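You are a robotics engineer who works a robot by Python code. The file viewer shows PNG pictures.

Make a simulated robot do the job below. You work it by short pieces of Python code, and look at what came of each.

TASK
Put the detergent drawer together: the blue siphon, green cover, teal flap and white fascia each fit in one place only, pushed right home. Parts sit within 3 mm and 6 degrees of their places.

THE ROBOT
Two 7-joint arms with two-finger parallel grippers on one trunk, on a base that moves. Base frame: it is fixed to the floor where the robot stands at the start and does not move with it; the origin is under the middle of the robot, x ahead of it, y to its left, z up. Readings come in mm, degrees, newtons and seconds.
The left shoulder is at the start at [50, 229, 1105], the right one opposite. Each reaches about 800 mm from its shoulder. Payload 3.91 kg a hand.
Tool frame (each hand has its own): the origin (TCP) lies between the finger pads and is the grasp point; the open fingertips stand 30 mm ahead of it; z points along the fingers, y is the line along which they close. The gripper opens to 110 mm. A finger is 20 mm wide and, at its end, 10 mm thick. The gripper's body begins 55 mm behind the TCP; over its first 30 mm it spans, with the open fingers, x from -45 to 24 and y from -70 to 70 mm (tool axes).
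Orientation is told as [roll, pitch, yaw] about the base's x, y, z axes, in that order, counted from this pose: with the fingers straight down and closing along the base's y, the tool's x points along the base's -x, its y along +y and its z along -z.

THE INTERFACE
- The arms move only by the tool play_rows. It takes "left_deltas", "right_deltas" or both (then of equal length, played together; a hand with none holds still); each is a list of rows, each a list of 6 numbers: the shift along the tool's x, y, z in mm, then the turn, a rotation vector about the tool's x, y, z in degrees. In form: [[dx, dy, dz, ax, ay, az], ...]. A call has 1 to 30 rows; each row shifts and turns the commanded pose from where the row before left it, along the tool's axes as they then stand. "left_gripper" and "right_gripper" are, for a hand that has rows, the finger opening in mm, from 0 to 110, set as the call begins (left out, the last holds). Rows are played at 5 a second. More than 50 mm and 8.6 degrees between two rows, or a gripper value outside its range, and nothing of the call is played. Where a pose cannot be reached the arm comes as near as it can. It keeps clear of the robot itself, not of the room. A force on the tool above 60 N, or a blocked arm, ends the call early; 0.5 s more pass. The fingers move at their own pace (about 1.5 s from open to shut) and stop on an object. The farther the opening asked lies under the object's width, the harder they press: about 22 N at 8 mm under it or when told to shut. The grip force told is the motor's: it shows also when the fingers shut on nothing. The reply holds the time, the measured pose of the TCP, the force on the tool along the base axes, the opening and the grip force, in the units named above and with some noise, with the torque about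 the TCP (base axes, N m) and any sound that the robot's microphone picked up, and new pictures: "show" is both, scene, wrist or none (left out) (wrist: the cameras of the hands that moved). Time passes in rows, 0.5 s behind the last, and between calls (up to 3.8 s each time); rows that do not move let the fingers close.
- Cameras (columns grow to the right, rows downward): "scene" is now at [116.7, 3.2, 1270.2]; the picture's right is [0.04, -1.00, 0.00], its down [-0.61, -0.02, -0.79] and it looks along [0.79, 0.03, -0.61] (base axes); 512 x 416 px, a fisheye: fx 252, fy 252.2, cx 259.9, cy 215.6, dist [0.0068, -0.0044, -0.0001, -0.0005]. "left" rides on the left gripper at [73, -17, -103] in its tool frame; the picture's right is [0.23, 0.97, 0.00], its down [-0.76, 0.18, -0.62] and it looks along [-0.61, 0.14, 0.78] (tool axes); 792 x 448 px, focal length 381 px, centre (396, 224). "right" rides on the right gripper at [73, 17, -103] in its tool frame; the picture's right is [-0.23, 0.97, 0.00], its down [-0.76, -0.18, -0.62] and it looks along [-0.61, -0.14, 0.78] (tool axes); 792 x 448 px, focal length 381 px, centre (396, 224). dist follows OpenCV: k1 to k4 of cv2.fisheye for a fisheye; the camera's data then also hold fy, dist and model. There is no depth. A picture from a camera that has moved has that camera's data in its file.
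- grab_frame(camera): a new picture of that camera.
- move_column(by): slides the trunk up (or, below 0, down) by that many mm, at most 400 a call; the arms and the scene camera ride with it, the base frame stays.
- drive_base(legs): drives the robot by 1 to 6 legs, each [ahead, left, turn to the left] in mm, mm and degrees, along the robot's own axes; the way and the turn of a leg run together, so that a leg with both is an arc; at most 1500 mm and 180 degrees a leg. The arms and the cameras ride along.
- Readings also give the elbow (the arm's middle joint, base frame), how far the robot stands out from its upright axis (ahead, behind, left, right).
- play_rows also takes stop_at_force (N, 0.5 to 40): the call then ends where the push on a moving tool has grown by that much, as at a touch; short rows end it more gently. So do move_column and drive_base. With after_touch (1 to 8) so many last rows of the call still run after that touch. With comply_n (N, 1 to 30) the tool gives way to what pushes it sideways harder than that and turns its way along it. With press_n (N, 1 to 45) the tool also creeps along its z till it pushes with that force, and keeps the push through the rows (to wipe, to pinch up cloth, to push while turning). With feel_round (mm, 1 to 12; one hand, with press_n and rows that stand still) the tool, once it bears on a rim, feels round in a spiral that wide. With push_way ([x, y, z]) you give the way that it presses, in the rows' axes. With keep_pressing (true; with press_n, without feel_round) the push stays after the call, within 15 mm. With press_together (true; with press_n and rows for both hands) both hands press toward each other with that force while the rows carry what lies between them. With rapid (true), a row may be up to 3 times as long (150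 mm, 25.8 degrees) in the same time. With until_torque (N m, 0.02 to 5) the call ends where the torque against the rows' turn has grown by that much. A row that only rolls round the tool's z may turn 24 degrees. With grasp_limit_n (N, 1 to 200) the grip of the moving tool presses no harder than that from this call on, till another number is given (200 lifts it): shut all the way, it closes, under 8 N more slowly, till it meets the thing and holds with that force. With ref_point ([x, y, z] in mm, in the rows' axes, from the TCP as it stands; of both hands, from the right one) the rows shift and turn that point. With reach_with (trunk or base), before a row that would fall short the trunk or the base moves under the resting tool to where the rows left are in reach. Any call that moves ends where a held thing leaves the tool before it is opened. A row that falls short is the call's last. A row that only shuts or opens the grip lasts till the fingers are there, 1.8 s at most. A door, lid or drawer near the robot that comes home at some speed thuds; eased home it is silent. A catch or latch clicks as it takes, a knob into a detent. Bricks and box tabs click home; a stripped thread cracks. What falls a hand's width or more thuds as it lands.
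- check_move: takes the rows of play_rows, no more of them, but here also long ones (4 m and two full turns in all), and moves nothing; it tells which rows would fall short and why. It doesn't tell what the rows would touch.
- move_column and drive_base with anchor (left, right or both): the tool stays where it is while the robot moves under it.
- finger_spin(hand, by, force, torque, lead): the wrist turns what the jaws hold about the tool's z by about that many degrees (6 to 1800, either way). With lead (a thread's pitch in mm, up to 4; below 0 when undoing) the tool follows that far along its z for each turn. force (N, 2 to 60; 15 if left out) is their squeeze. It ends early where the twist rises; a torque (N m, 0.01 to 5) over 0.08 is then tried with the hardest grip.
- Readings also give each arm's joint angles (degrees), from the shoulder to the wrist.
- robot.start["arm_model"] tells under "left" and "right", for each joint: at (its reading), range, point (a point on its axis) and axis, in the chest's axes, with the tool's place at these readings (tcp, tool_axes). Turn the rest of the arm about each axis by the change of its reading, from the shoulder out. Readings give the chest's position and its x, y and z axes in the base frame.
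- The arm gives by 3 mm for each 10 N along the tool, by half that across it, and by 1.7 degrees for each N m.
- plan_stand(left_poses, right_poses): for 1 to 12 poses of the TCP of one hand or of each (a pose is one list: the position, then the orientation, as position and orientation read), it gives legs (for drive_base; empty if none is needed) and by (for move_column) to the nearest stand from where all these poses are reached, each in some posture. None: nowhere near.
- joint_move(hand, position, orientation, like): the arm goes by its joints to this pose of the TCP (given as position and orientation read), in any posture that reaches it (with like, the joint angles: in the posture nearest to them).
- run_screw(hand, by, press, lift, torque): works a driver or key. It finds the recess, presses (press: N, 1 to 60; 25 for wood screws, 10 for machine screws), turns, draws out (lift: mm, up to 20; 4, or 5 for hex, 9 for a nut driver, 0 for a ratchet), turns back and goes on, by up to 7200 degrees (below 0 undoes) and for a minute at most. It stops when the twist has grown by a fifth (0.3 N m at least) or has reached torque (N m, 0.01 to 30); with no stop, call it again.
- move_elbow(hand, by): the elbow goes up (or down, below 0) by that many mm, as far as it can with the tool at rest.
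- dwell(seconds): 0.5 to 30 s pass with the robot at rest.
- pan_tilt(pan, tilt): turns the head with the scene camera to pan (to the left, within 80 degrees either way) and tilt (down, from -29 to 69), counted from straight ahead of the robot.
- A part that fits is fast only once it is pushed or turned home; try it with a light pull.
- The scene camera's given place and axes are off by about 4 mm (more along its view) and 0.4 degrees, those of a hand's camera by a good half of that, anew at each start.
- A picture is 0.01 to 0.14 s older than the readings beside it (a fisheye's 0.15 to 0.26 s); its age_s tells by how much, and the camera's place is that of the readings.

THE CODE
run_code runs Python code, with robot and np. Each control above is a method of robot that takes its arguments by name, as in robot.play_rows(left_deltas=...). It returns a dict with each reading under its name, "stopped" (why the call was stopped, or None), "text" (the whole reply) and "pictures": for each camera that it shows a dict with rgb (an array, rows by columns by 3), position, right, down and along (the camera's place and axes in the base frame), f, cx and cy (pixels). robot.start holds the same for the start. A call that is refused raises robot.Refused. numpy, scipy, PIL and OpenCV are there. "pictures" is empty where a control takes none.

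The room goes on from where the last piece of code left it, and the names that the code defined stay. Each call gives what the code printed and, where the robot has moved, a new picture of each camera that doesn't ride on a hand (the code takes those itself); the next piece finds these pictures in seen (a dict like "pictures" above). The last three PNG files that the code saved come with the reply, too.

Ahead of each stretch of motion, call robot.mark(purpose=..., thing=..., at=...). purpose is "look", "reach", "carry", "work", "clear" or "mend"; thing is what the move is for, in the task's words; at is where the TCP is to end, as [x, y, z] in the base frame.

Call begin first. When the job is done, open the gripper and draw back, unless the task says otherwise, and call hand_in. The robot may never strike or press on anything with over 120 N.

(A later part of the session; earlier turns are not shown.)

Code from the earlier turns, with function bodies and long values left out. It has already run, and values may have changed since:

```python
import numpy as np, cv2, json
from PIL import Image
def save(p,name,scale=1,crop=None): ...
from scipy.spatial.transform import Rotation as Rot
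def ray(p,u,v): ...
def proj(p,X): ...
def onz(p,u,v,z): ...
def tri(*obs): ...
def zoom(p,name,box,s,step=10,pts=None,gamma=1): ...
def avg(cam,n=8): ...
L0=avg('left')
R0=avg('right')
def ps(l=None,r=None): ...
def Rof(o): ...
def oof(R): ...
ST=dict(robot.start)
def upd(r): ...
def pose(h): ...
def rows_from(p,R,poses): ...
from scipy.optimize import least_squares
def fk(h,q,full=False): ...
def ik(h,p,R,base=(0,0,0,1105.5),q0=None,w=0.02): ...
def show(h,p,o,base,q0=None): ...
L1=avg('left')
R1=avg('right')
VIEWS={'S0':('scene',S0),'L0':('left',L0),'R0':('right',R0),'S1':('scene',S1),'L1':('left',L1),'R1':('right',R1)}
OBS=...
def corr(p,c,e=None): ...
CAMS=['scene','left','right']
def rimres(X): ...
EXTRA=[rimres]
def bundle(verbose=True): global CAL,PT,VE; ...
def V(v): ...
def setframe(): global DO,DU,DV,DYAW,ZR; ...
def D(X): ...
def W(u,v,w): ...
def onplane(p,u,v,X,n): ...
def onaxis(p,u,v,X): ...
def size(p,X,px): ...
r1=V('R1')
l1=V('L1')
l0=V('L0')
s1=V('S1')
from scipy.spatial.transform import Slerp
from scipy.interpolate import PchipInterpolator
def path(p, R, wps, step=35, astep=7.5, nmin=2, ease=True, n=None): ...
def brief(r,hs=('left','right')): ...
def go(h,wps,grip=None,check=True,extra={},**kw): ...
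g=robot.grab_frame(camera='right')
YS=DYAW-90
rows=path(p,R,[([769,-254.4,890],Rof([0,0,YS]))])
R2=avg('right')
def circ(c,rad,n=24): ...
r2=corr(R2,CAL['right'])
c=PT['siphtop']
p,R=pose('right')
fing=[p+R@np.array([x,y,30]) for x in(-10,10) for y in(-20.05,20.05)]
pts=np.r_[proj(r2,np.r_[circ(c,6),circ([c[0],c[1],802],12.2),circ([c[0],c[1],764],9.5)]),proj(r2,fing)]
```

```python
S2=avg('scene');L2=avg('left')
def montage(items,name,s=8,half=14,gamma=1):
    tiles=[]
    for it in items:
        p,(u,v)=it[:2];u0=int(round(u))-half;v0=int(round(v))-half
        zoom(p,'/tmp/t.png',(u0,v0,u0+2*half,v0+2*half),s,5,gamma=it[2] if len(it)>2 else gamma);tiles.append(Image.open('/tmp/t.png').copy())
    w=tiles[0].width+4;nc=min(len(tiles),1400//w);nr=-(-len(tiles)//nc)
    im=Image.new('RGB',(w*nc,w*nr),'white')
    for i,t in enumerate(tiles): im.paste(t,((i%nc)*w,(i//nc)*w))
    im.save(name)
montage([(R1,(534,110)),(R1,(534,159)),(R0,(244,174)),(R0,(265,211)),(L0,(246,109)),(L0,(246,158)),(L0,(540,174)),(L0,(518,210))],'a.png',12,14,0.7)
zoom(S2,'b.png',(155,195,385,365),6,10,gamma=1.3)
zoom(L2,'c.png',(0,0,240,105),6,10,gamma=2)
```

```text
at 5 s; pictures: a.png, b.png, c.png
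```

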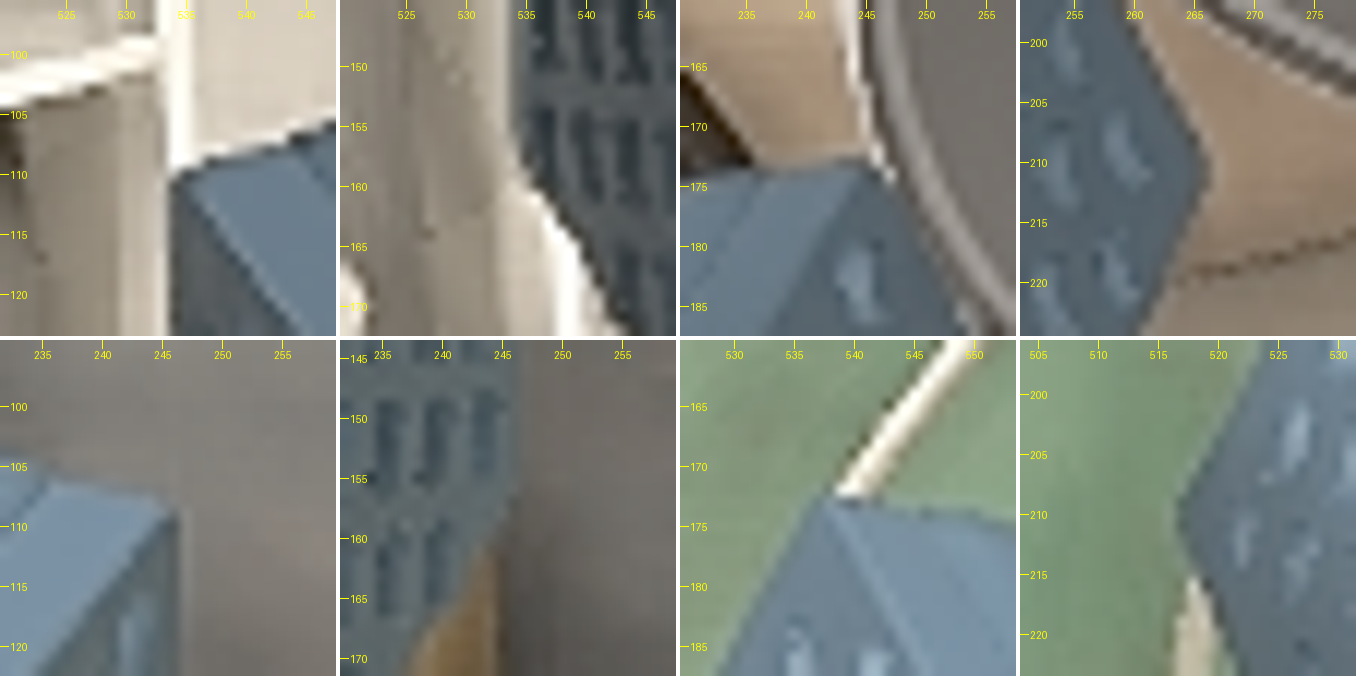

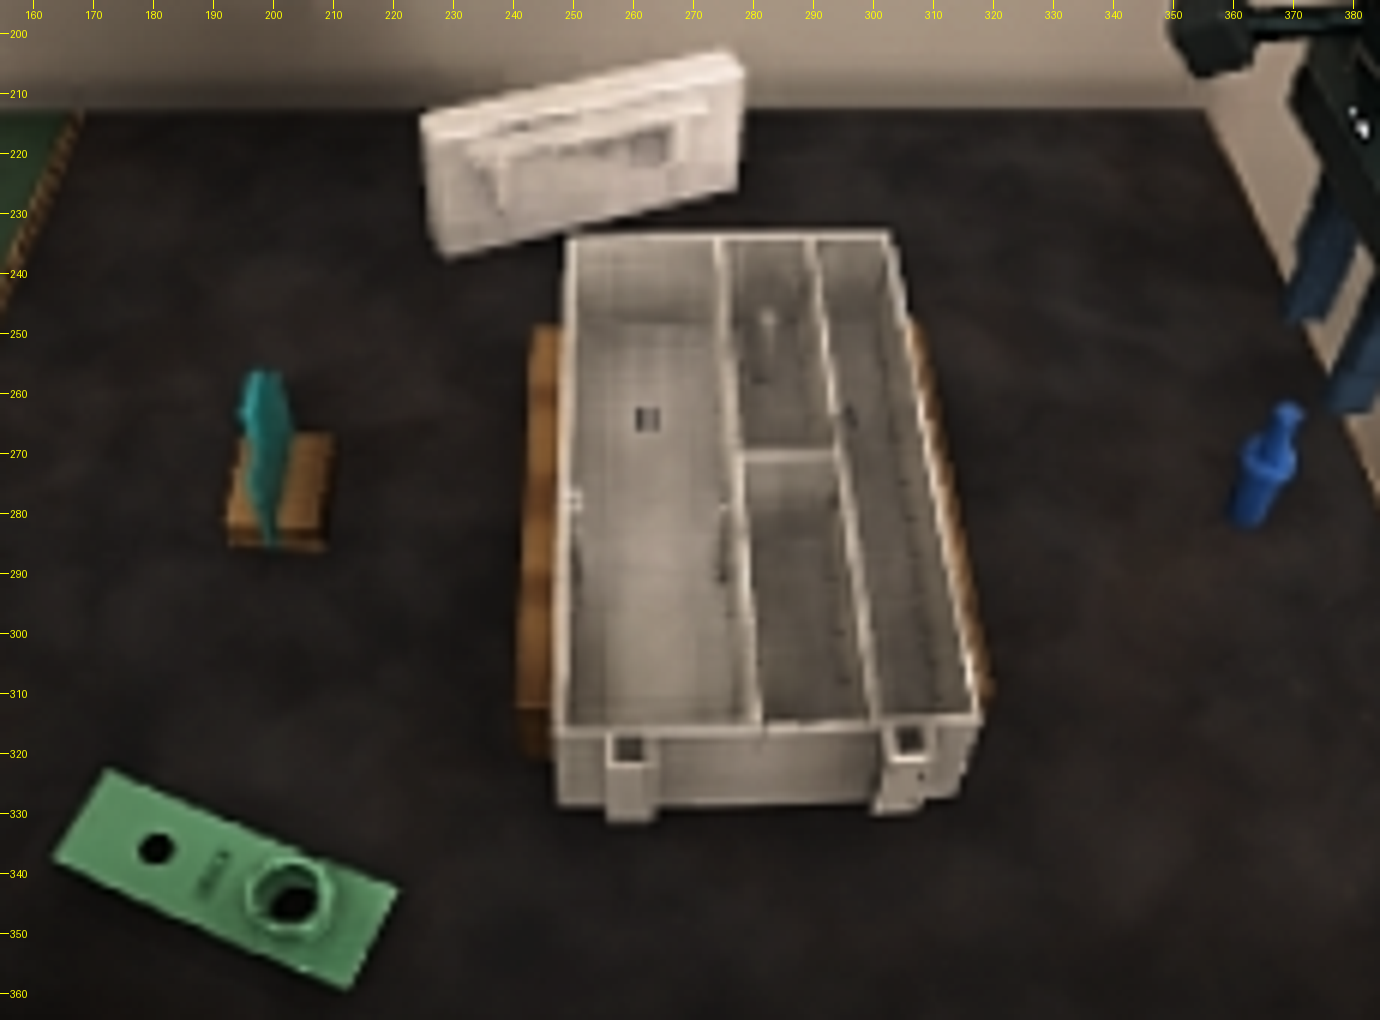

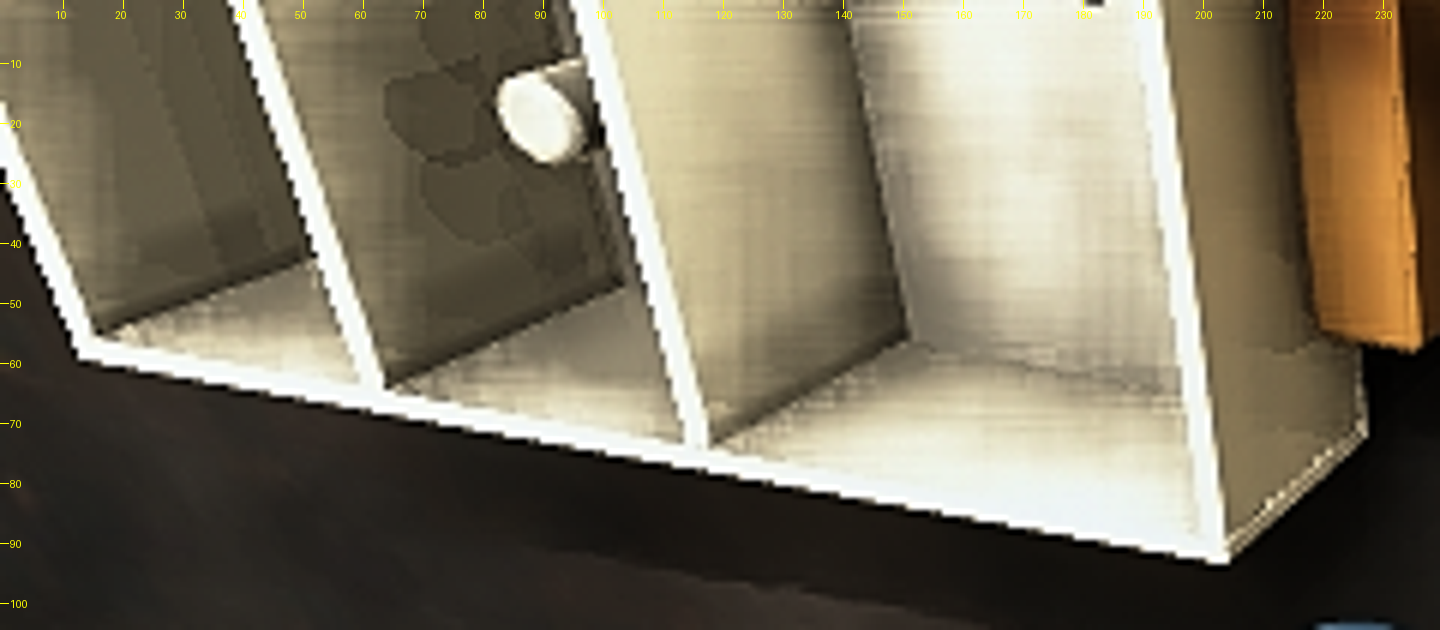

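```python
print([robot.grab_frame(camera='right')['pictures']['right']['position'].tolist() for i in range(4)],ST['right_position'])
def mount(h):
    s=1 if h=='right' else -1
    al=np.array([-0.6069,-0.1420*s,0.7821]);al/=np.linalg.norm(al)
    ri=np.array([-0.2278*s,0.9737,0]);ri-=al*(ri@al);ri/=np.linalg.norm(ri)
    return dict(position=np.array([73.,17.*s,-103.]),right=ri,down=np.cross(al,ri),along=al,f=381.,cx=396.,cy=224.)
MT={h:mount(h) for h in('left','right')}
def toolof(pic,h):
    m=MT[h];Mc=np.stack([pic['right'],pic['down'],pic['along']],1);U,_,Vt=np.linalg.svd(Mc);Mc=U@Vt
    R=Mc@np.stack([m['right'],m['down'],m['along']],1).T
    return pic['position']-R@m['position'],R
for pic,h in[(R0,'right'),(R1,'right'),(R2,'right'),(L0,'left'),(L1,'left'),(L2,'left')]:
    p,R=toolof(pic,h);print(p.round(2),oof(R).round(2))
FOBS=[('right',110.3,1,1,(533.5,109.7)),('right',110.3,-1,1,(533.7,158)),('right',110.3,1,-1,(245,172.5)),('right',110.3,-1,-1,(266.7,210.5)),
('right',40.1,1,1,(436.4,130.8)),('right',40.1,1,-1,(328.3,154.3)),('right',40.1,-1,-1,(343.8,191.5)),
('left',110.2,1,-1,(246.3,108.3)),('left',110.2,-1,-1,(246.6,156.5)),('left',110.2,1,1,(537.3,172.3)),('left',110.2,-1,1,(516.3,210.3))]
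VIEWS.pop('S1');VIEWS.update(S2=('scene',S2),L2=('left',L2),R2=('right',R2))
for n in OBS: OBS[n].pop('S1',None)
for n,uv in dict(FR=(317,314),F1=(300.3,315),F2=(280.7,315.7),FL=(248,316),BR=(302.3,233.7),B1=(289.7,233.7),B2=(274,233.8),BL=(249.5,234),pipe=(282.5,247.3),siphtop=(369.3,262.5),cA=(212.3,359.3),cB=(163,337.3),cC=(172.5,322.5),cD=(221,342.5),chole=(180.4,335.8),collar=(202.3,343.7),flaptop=(197.3,259.5)).items(): OBS[n]['S2']=uv
for n,uv in dict(BR=(13.8,57.5),B1=(62.3,66),B2=(116,75.7),BL=(202.3,91.3),pipe=(89.6,19.2)).items(): OBS[n]['L2']=uv
OBS['siphtop']['R2']=(387.6,123.3)
VSIG={}
def bundle(verbose=True):
    global CAL,PT,VE,FG
    names=list(OBS);vs=list(VIEWS)
    X0=[PT[n] if n in PT else tri(*[(VIEWS[v][1],*uv) for v,uv in OBS[n].items()])[0] for n in names]
    x0=np.r_[np.zeros(18+6*len(vs)),np.ravel(X0),9,0,30]
    def unpack(x):
        return {c:x[6*i:6*i+6] for i,c in enumerate(CAMS)},{v:x[18+6*i:24+6*i] for i,v in enumerate(vs)},dict(zip(names,x[18+6*len(vs):-3].reshape(-1,3))),x[-3:]
    def f(x,rep=False):
        C,E,X,G=unpack(x);r=[]
        for c in CAMS: r+=list(C[c]/(np.array([3,3,5,.35,.35,.35]) if c=='scene' else np.array([1.7,1.7,2.5,.25,.25,.25])))
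        r+=[(G[0]-9.5)/1.5,G[1]/1,(G[2]-29)/2]
        qs={h:corr(MT[h],C[h]) for h in MT}
        for h,op,sx,sy,uv in FOBS:
            e=proj(qs[h],[sx*G[0],sy*(op/2+G[1]),G[2]])[0]-uv;r+=list(e/0.7)
            if rep and np.abs(e).max()>1: print('finger',h,op,sx,sy,e.round(1))
        for v in vs:
            r+=list(E[v]/np.array([.5,.5,.5,.08,.08,.08])/VSIG.get(v,1))
            ns=[n for n in names if v in OBS[n]]
            if not ns: continue
            q=corr(VIEWS[v][1],C[VIEWS[v][0]],E[v])
            e=proj(q,[X[n] for n in ns])-np.array([OBS[n][v] for n in ns])
            if rep: print(v,'rms',np.sqrt((e**2).mean()).round(2),E[v].round(1),[(n,ee.round(1).tolist()) for n,ee in zip(ns,e) if np.abs(ee).max()>1])
            r+=list(e.ravel()/0.5)
        for g in EXTRA: r+=g(X)
        return np.array(r)
    s=least_squares(f,x0,loss='soft_l1',f_scale=2)
    CAL,VE,PT,FG=unpack(s.x);setframe()
    if verbose:
        f(s.x,True);print('finger',FG.round(2),'yaw',DYAW)
        for c in CAMS: print(c,CAL[c].round(2))
        for n in names: print(n,PT[n].round(1),end='; ')
VSIG.update(L1=2,R1=2)
bundle()
```

```text
[[785.8, -183.1, 989.0], [785.8, -183.1, 989.0], [785.8, -183.1, 989.0], [785.8, -183.1, 989.0]] [770.1, -254.5, 884.6]
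[ 392.01 -141.27 1097.1 ] [ 0.02 -0.   -0.01]
[ 654.74 -141.97 1095.93] [-0.09  0.31 -0.01]
[ 771.47 -256.47  885.85] [ -0.13   0.15 -87.72]
[ 530.2   190.23 1037.41] [ 0.03  0.   -0.02]
[ 793.59  188.94 1036.77] [-0.08  0.24 -0.09]
[ 792.3   189.68 1039.  ] [ 0.01  0.   -0.03]
finger right 40.1 -1 -1 [0.3 3.4]
S0 rms 0.26 [ 0.1 -0.  -0.   0.   0.  -0. ] []
L0 rms 0.19 [-0.4  0.1 -0.4  0.  -0.1 -0. ] []
R0 rms 0.23 [-0.1 -0.2  0.1  0.  -0.   0. ] []
L1 rms 0.09 [ 0.5  0.4  0.2 -0.1  0.1  0. ] []
R1 rms 0.18 [ 0.4  0.5  0.1 -0.1  0.1  0. ] []
S2 rms 0.27 [-0.1  0.   0.1 -0.  -0.   0. ] [('FL', [-1.0, -0.2])]
L2 rms 0.15 [ 0.   0.   0.2 -0.   0.   0. ] []
R2 rms 0.04 [-0.1 -0.1 -0.   0.  -0.  -0. ] []
finger [ 9.75  1.04 28.49] yaw 2.503287217470598
scene [-1.55  1.22  1.66 -0.06  0.17 -0.2 ]
left [ 0.48 -0.18  0.28 -0.02  0.04 -0.18]
right [ 3.38  0.14 -0.54  0.13 -0.06  0.06]
FR [628.7 -99.9 837.3]; F1 [627.2 -66.2 837.3]; F2 [625.5 -27.4 837.3]; FL [622.7  36.8 837.3]; BR [865.6 -89.6 837.3]; B1 [864.1 -55.9 837.3]; B2 [862.4 -17.1 837.3]; BL [859.6  47.2 837.3]; pipe [829.7 -37.7 821.4]; siphtop [ 771.7 -251.7  828.2]; flaptop [764.9 166.  834. ]; cA [550.1 104.  771.7]; cB [585.2 218.5 771.8]; cC [625.2 206.5 771.9]; cD [589.9  91.6 771.8]; chole [595.1 180.7 771.9]; collar [578.6 126.7 784.1];
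at 5 s; pictures: none, as the robot has not moved
```

```python
OBS['siphfl']=dict(R1=(324.3,155.3),R2=(388.6,100),S2=(366.3,270.5))
OBS['siphbase']=dict(R1=(328.4,140.7),R2=(389.6,75.5))
def sres(X): return list((X['siphfl']-X['siphtop'])[:2]/0.1)+list((X['siphbase']-X['siphtop'])[:2]/0.1)+[(X['chole'][2]-2.5-X['siphbase'][2])/1]
EXTRA.append(sres)
VSIG.update({v:1.8 for v in VIEWS});VSIG.update(L1=2.2,R1=2.2)
bundle()
def intool(X,v,h):
    p,R=toolof(VIEWS[v][1],h)
    q=V(v);m=corr(MT[h],CAL[h])
    Mq=np.stack([q['right'],q['down'],q['along']],1);Mm=np.stack([m['right'],m['down'],m['along']],1)
    return m['position']+(np.array(X)-q['position'])@Mq@Mm.T
print();print([intool(PT[k],'R2','right').round(1) for k in['siphtop','siphfl','siphbase']])
```

```text
finger right 40.1 -1 -1 [0.4 3.3]
S0 rms 0.26 [ 0.2  0.1 -0.2 -0.   0.  -0.1] []
L0 rms 0.18 [-0.6  0.2 -0.8  0.  -0.1 -0. ] []
R0 rms 0.19 [-0.1 -0.4  0.3  0.1 -0.1 -0. ] []
L1 rms 0.09 [ 0.5  0.7  0.3 -0.1  0.1 -0. ] []
R1 rms 0.16 [ 0.4  0.4  0.2 -0.1  0.1  0.1] []
S2 rms 0.27 [-0.3  0.   0.3  0.  -0.   0. ] [('FL', [-1.0, -0.1])]
L2 rms 0.13 [-0.1  0.2  0.4 -0.   0.1 -0. ] []
R2 rms 0.16 [-0.9  0.1  0.2 -0.  -0.  -0. ] []
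finger [ 9.73  0.92 28.1 ] yaw 2.6493731573370347
scene [-1.3   1.29  1.64  0.01  0.14 -0.39]
left [ 0.26 -0.24  0.3  -0.12  0.12 -0.22]
right [ 3.31 -0.19 -0.53 -0.08 -0.03  0.03]
FR [ 629.8 -100.5  837.2]; F1 [628.3 -66.7 837.2]; F2 [626.5 -27.9 837.2]; FL [623.5  36.4 837.1]; BR [867.3 -89.5 837.2]; B1 [865.7 -55.7 837.1]; B2 [863.9 -16.9 837.2]; BL [861.   47.4 837.1]; pipe [831.3 -37.6 821.3]; siphtop [ 771.  -250.7  831.8]; flaptop [765.9 166.1 834. ]; cA [551.2 103.6 770.2]; cB [586.4 218.6 770.2]; cC [626.6 206.7 770.3]; cD [591.3  91.1 770.2]; chole [596.4 180.7 770.3]; collar [579.6 126.4 783. ]; siphfl [ 771.  -250.7  804.2]; siphbase [ 771.  -250.7  767.1]; 
[array([ 5.7,  1. , 54.1]), array([ 5.6,  1. , 81.6]), array([  5.6,   1.2, 118.7])]
at 5 s; pictures: none, as the robot has not moved
```

```python
def rel(h,wps,grip=None,tail=0,extra={},**kw):
    # waypoints in the tool frame as it stands: (xyz, rotvec deg or None)
    w=[(np.array(a[0],float),Rot.from_rotvec(a[1] if len(a)>1 else [0,0,0],degrees=True).as_matrix()) for a in wps]
    rows=path(np.zeros(3),np.eye(3),w,**kw)+[[0.]*6]*tail
    a={h+'_deltas':rows};a.update(extra)
    if grip is not None: a[h+'_gripper']=grip
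    r=upd(robot.play_rows(**a));brief(r,[h]);return r
def grip(h,op,n=1,**kw):
    r=upd(robot.play_rows(**{h+'_deltas':[[0.]*6]*n,h+'_gripper':op},**kw));brief(r,[h]);return r
robot.mark(purpose='reach',thing='blue siphon',at=[771,-250.7,836])
rel('right',[([5.6,1,25],),([5.6,1,49.6],)],grip=28,step=15)
R3=avg('right');save(R3,'a.png',1.6)
grip('right',0)
R4=avg('right');save(R4,'b.png',1.6)
```

```text
t 6.8 stopped None
right [770.5, -248.6, 836.7] [-0.1, 0.1, -87.7] F [-0.5, 0.4, 0.2] T [-0.01, -0.01, 0.01] open 28.1 0.1 q [ 86.  45. -99.  88. -92.  78. -49.]
  > right joints allow a turn about the tool's z of: [220.0, -120.0]
t 7.7 stopped None
right [770.5, -248.4, 836.5] [-0.1, 0.1, -87.7] F [0.1, 0.3, 0.3] T [-0.01, -0.02, -0.02] open 0.0 16.9 q [ 86.  45. -99.  88. -92.  78. -49.]
  > right joints allow a turn about the tool's z of: [220.0, -120.0]
at 8 s; pictures: scene, a.png, b.png
```

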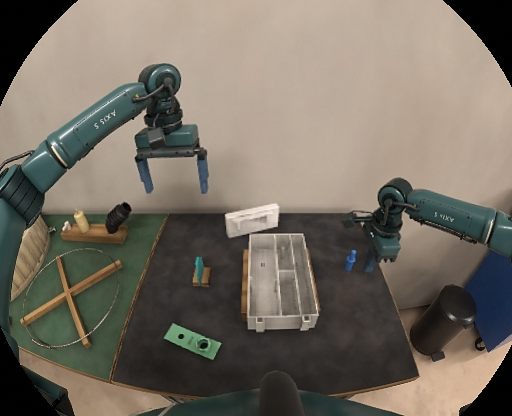

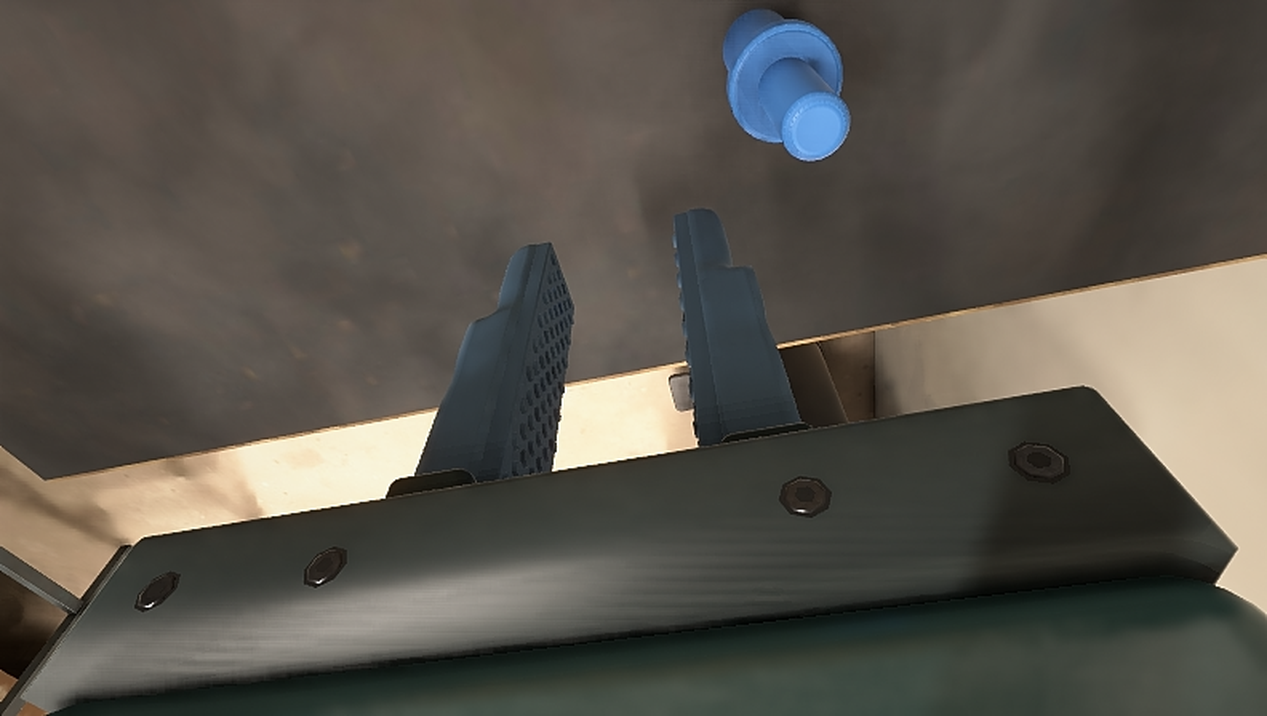

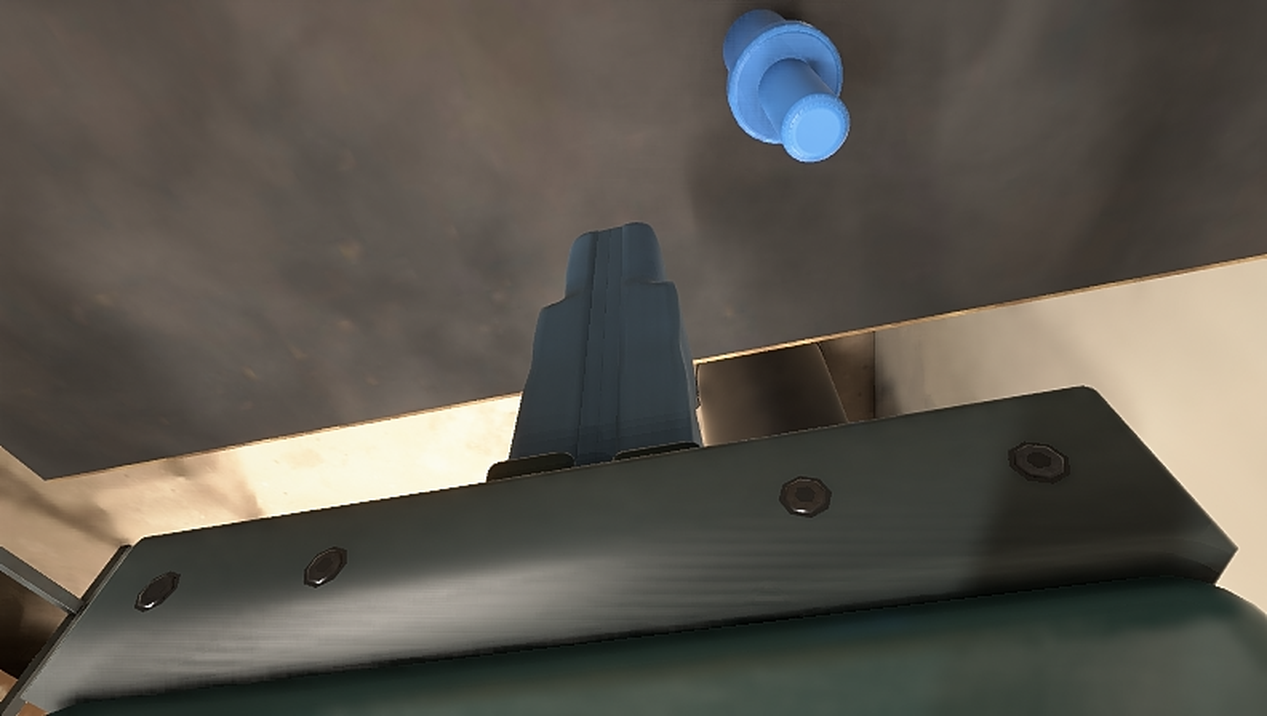

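```python
S3=avg('scene');L3=avg('left')
zoom(R4,'a.png',(440,0,545,110),9,10)
zoom(S3,'b.png',(155,195,385,365),6,10,gamma=1.3)
print(np.abs(L3['rgb'].astype(int)-L2['rgb']).mean())
```

```text
1.8385876999158248
at 8 s; pictures: a.png, b.png
```

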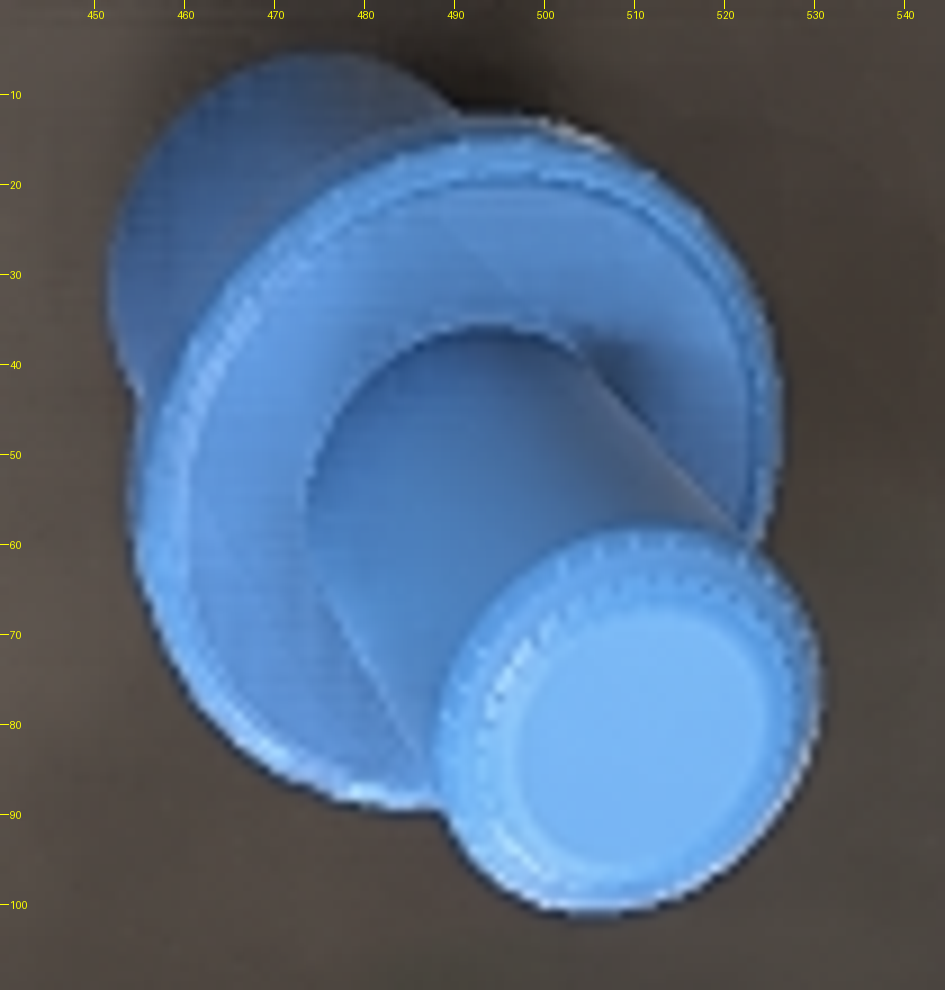

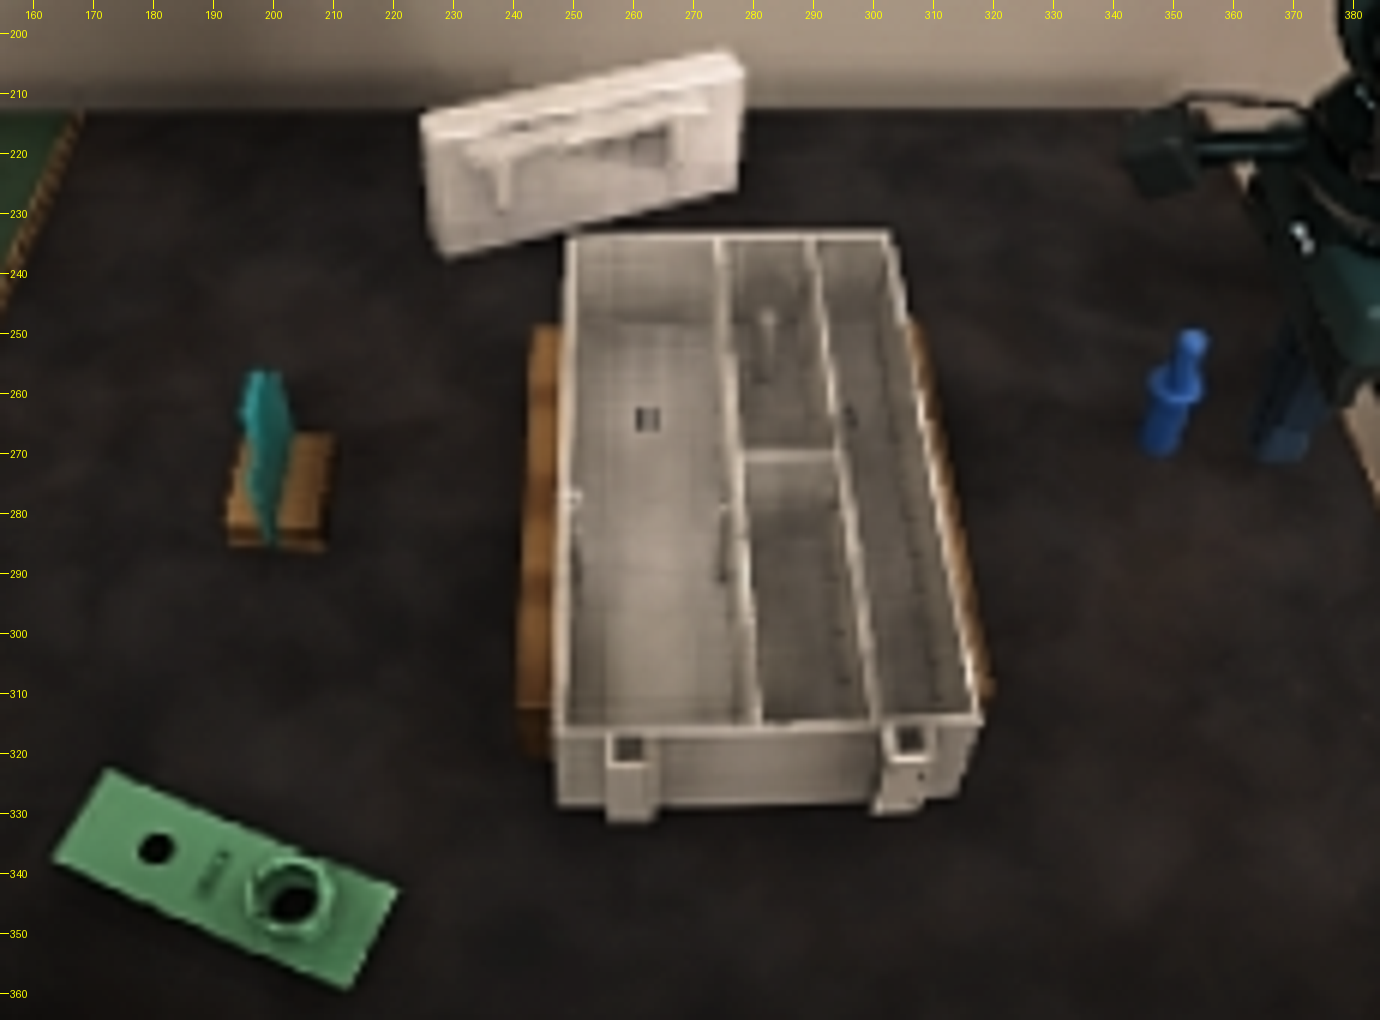

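```python
def TC(h): return corr(MT[h],CAL[h])
a=onz(TC('right'),510.8,82.3,4.9);b=onz(TC('right'),491,53.3,32.4)
print(a,b,size(TC('right'),a,42.5),size(TC('right'),b,72))
p,R=toolof(R4,'right');print(p+R@a, onz(corr(S3,CAL['scene']),353.2,251.3,831.8))
x,y=(a[:2]+b[:2])/2
robot.mark(purpose='mend',thing='blue siphon',at=(p+R@np.array([x,y,0])).round(1).tolist())
rel('right',[([4,y*0.8,-4],),([14,y,-4],),([x,y,0],)],grip=36,step=9)
R5=avg('right',4)
m=TC('right')
zoom(R5,'a.png',(310,90,480,260),6,10,proj(m,np.r_[circ([0,0,4.9],6),circ([0,0,32.4],12.2)]))
```

```text
[30.50593835 43.62316788  4.9       ] [31.08054139 43.49726133 32.4       ] 11.918672542873805 24.188888768222867
[ 812.99408711 -217.27633655  831.62407674] [ 810.13308198 -217.29739063  831.8       ]
t 10.0 stopped None
right [811.9, -217.5, 836.2] [-0.1, 0.1, -87.7] F [0.4, 0.1, 0.5] T [-0.01, -0.01, 0.0] open 35.8 0.0 q [ 85.  36. -97.  76. -91.  79. -52.]
  > right joints allow a turn about the tool's z of: [220.0, -120.0]
at 10 s; pictures: scene, a.png
```

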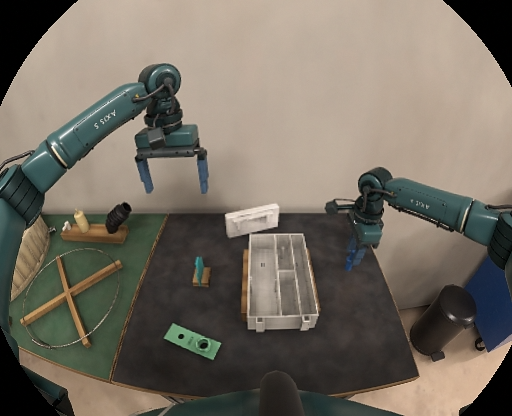

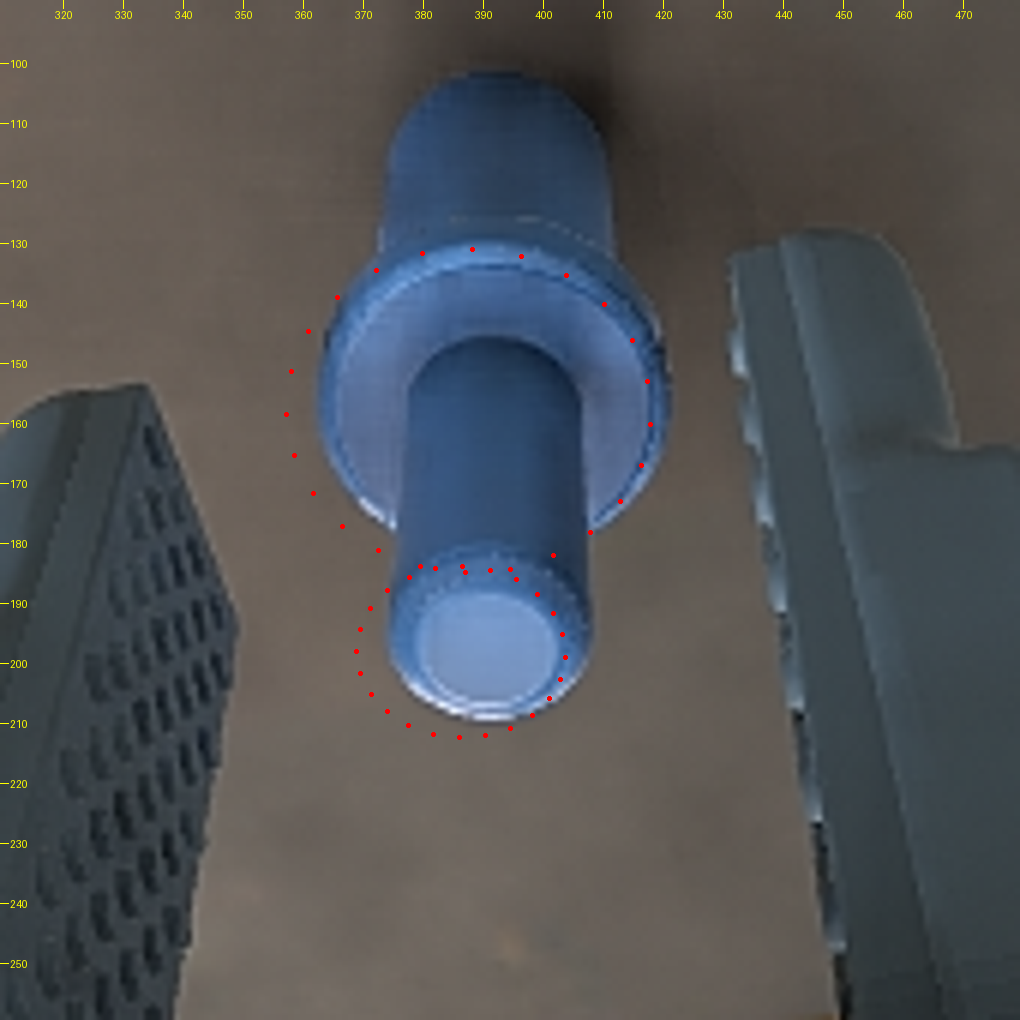

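```python
robot.mark(purpose='reach',thing='blue siphon',at=[813,-217,836])
r=upd(robot.play_rows(right_deltas=[[0.4,1.5,0,0,0,0]]+[[0.]*6]*4,right_gripper=0));brief(r,['right'])
if 8<r['right_opening']<14:
    R6=avg('right',4)
    robot.mark(purpose='carry',thing='blue siphon',at=[831.3,-37.6,850])
    p,R=pose('right')
    go('right',[(p+[0,3,35],[0,0,YS]),([818,-170,925],[0,0,YS]),([829,-70,930],[0,0,YS]),([831.3,-37.6,925],[0,0,YS])],step=30)
    R7=avg('right');L4=avg('left');save(R7,'a.png',1.6)
    zoom(R7,'b.png',(310,50,480,230),6,10);zoom(L4,'c.png',(0,0,240,105),6,10,gamma=2)
```

```text
t 11.1 stopped None
right [813.3, -215.1, 834.9] [-0.1, 0.1, -87.7] F [1.5, 0.2, 0.6] T [0.02, -0.03, -0.01] open 10.7 22.9 q [ 85.  35. -97.  75. -91.  79. -52.]
  > right joints allow a turn about the tool's z of: [220.0, -120.0]
t 13.6 stopped None
right [830.3, -38.4, 925.5] [0.3, 0.0, -87.8] F [-0.3, 0.0, 0.4] T [0.0, 0.01, -0.02] open 10.7 22.3 q [ 92.   9. -93.  59. -87.  89. -42.]
  > right joints allow a turn about the tool's z of: [210.0, -130.0]
at 14 s; pictures: scene, a.png, b.png, c.png
```

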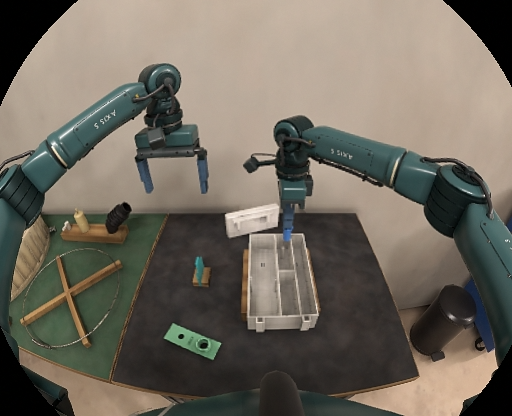

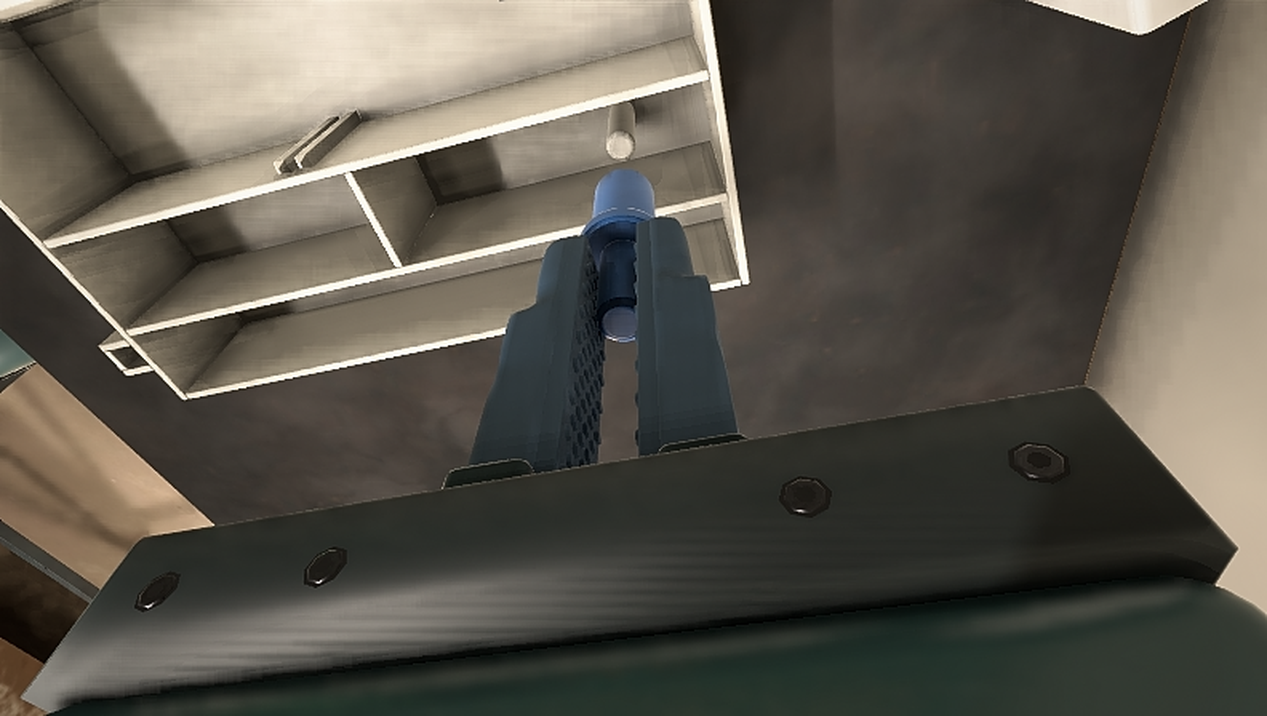

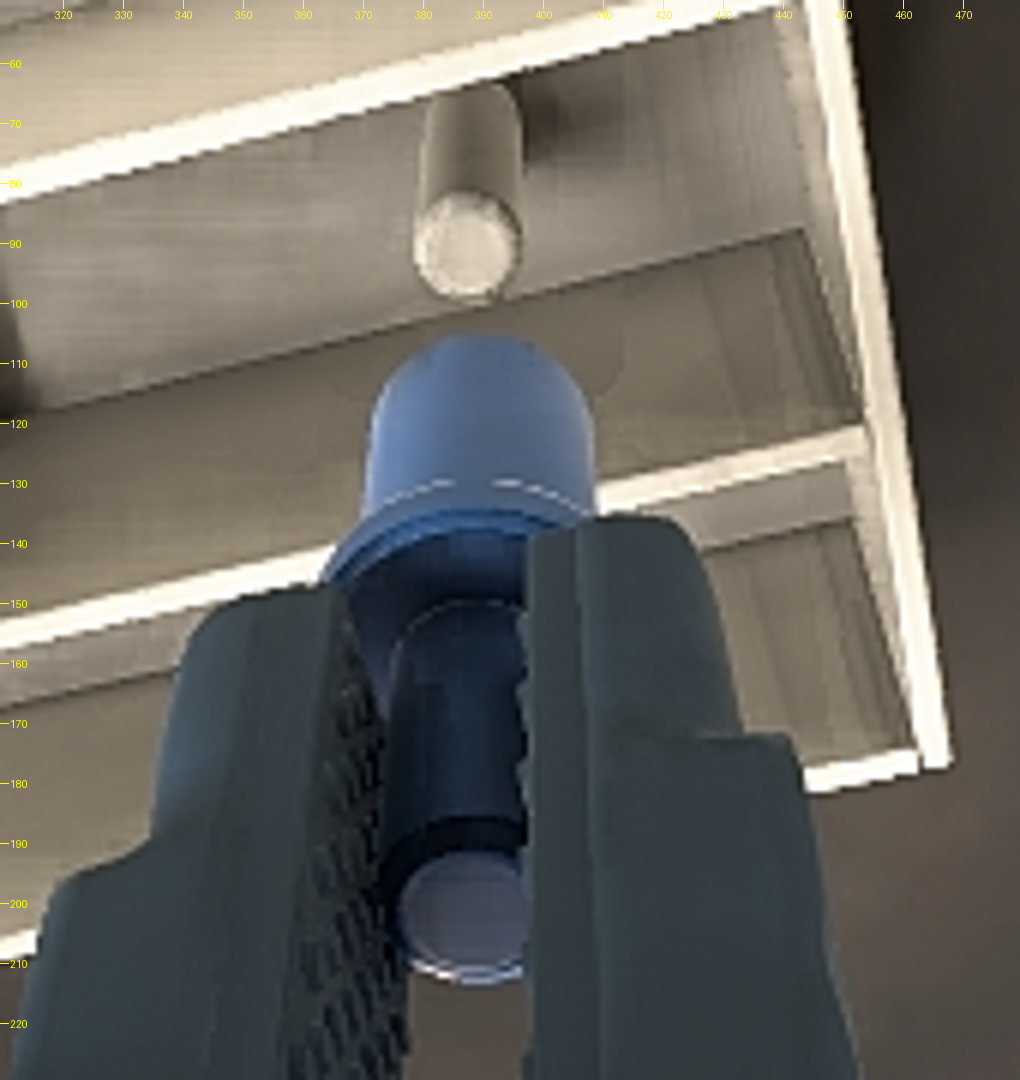

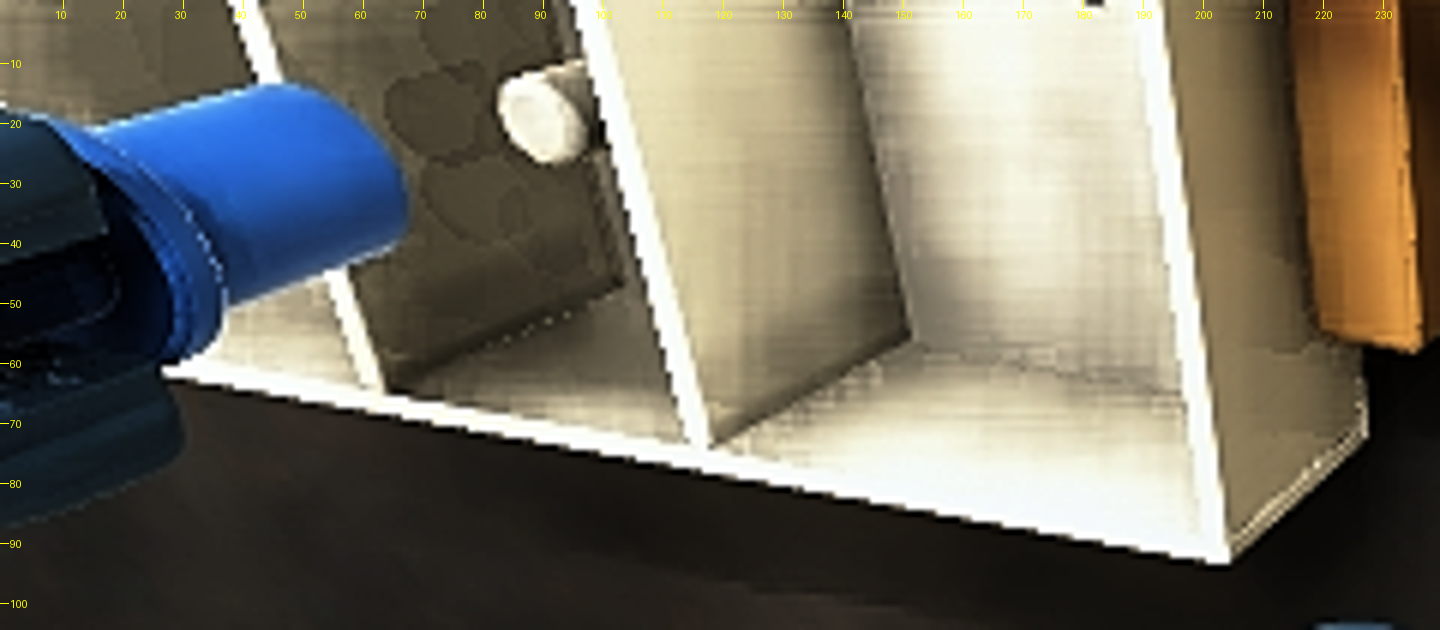

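```python
VIEWS.update(R7=('right',R7),L4=('left',L4));VSIG.update(R7=1.8,L4=1.8)
r7=V('R7')
ks=['FR','F1','F2','BR','B1','B2']
pp=proj(r7,[PT[k] for k in ks]);print(dict(zip(ks,pp.round(1).tolist())))
montage([(R7,u) for u in pp]+[(R7,(216,110)),(R7,(250,166))],'a.png',12,14,1.5)
zoom(R7,'b.png',(160,55,245,120),14,5)
zoom(R7,'c.png',(50,195,130,255),14,5)
```

```text
{'FR': [112.7, 248.6], 'F1': [75.3, 209.4], 'F2': [23.6, 155.1], 'BR': [464.0, 176.4], 'B1': [456.0, 123.4], 'B2': [444.5, 47.5]}
at 14 s; pictures: a.png, b.png, c.png
```

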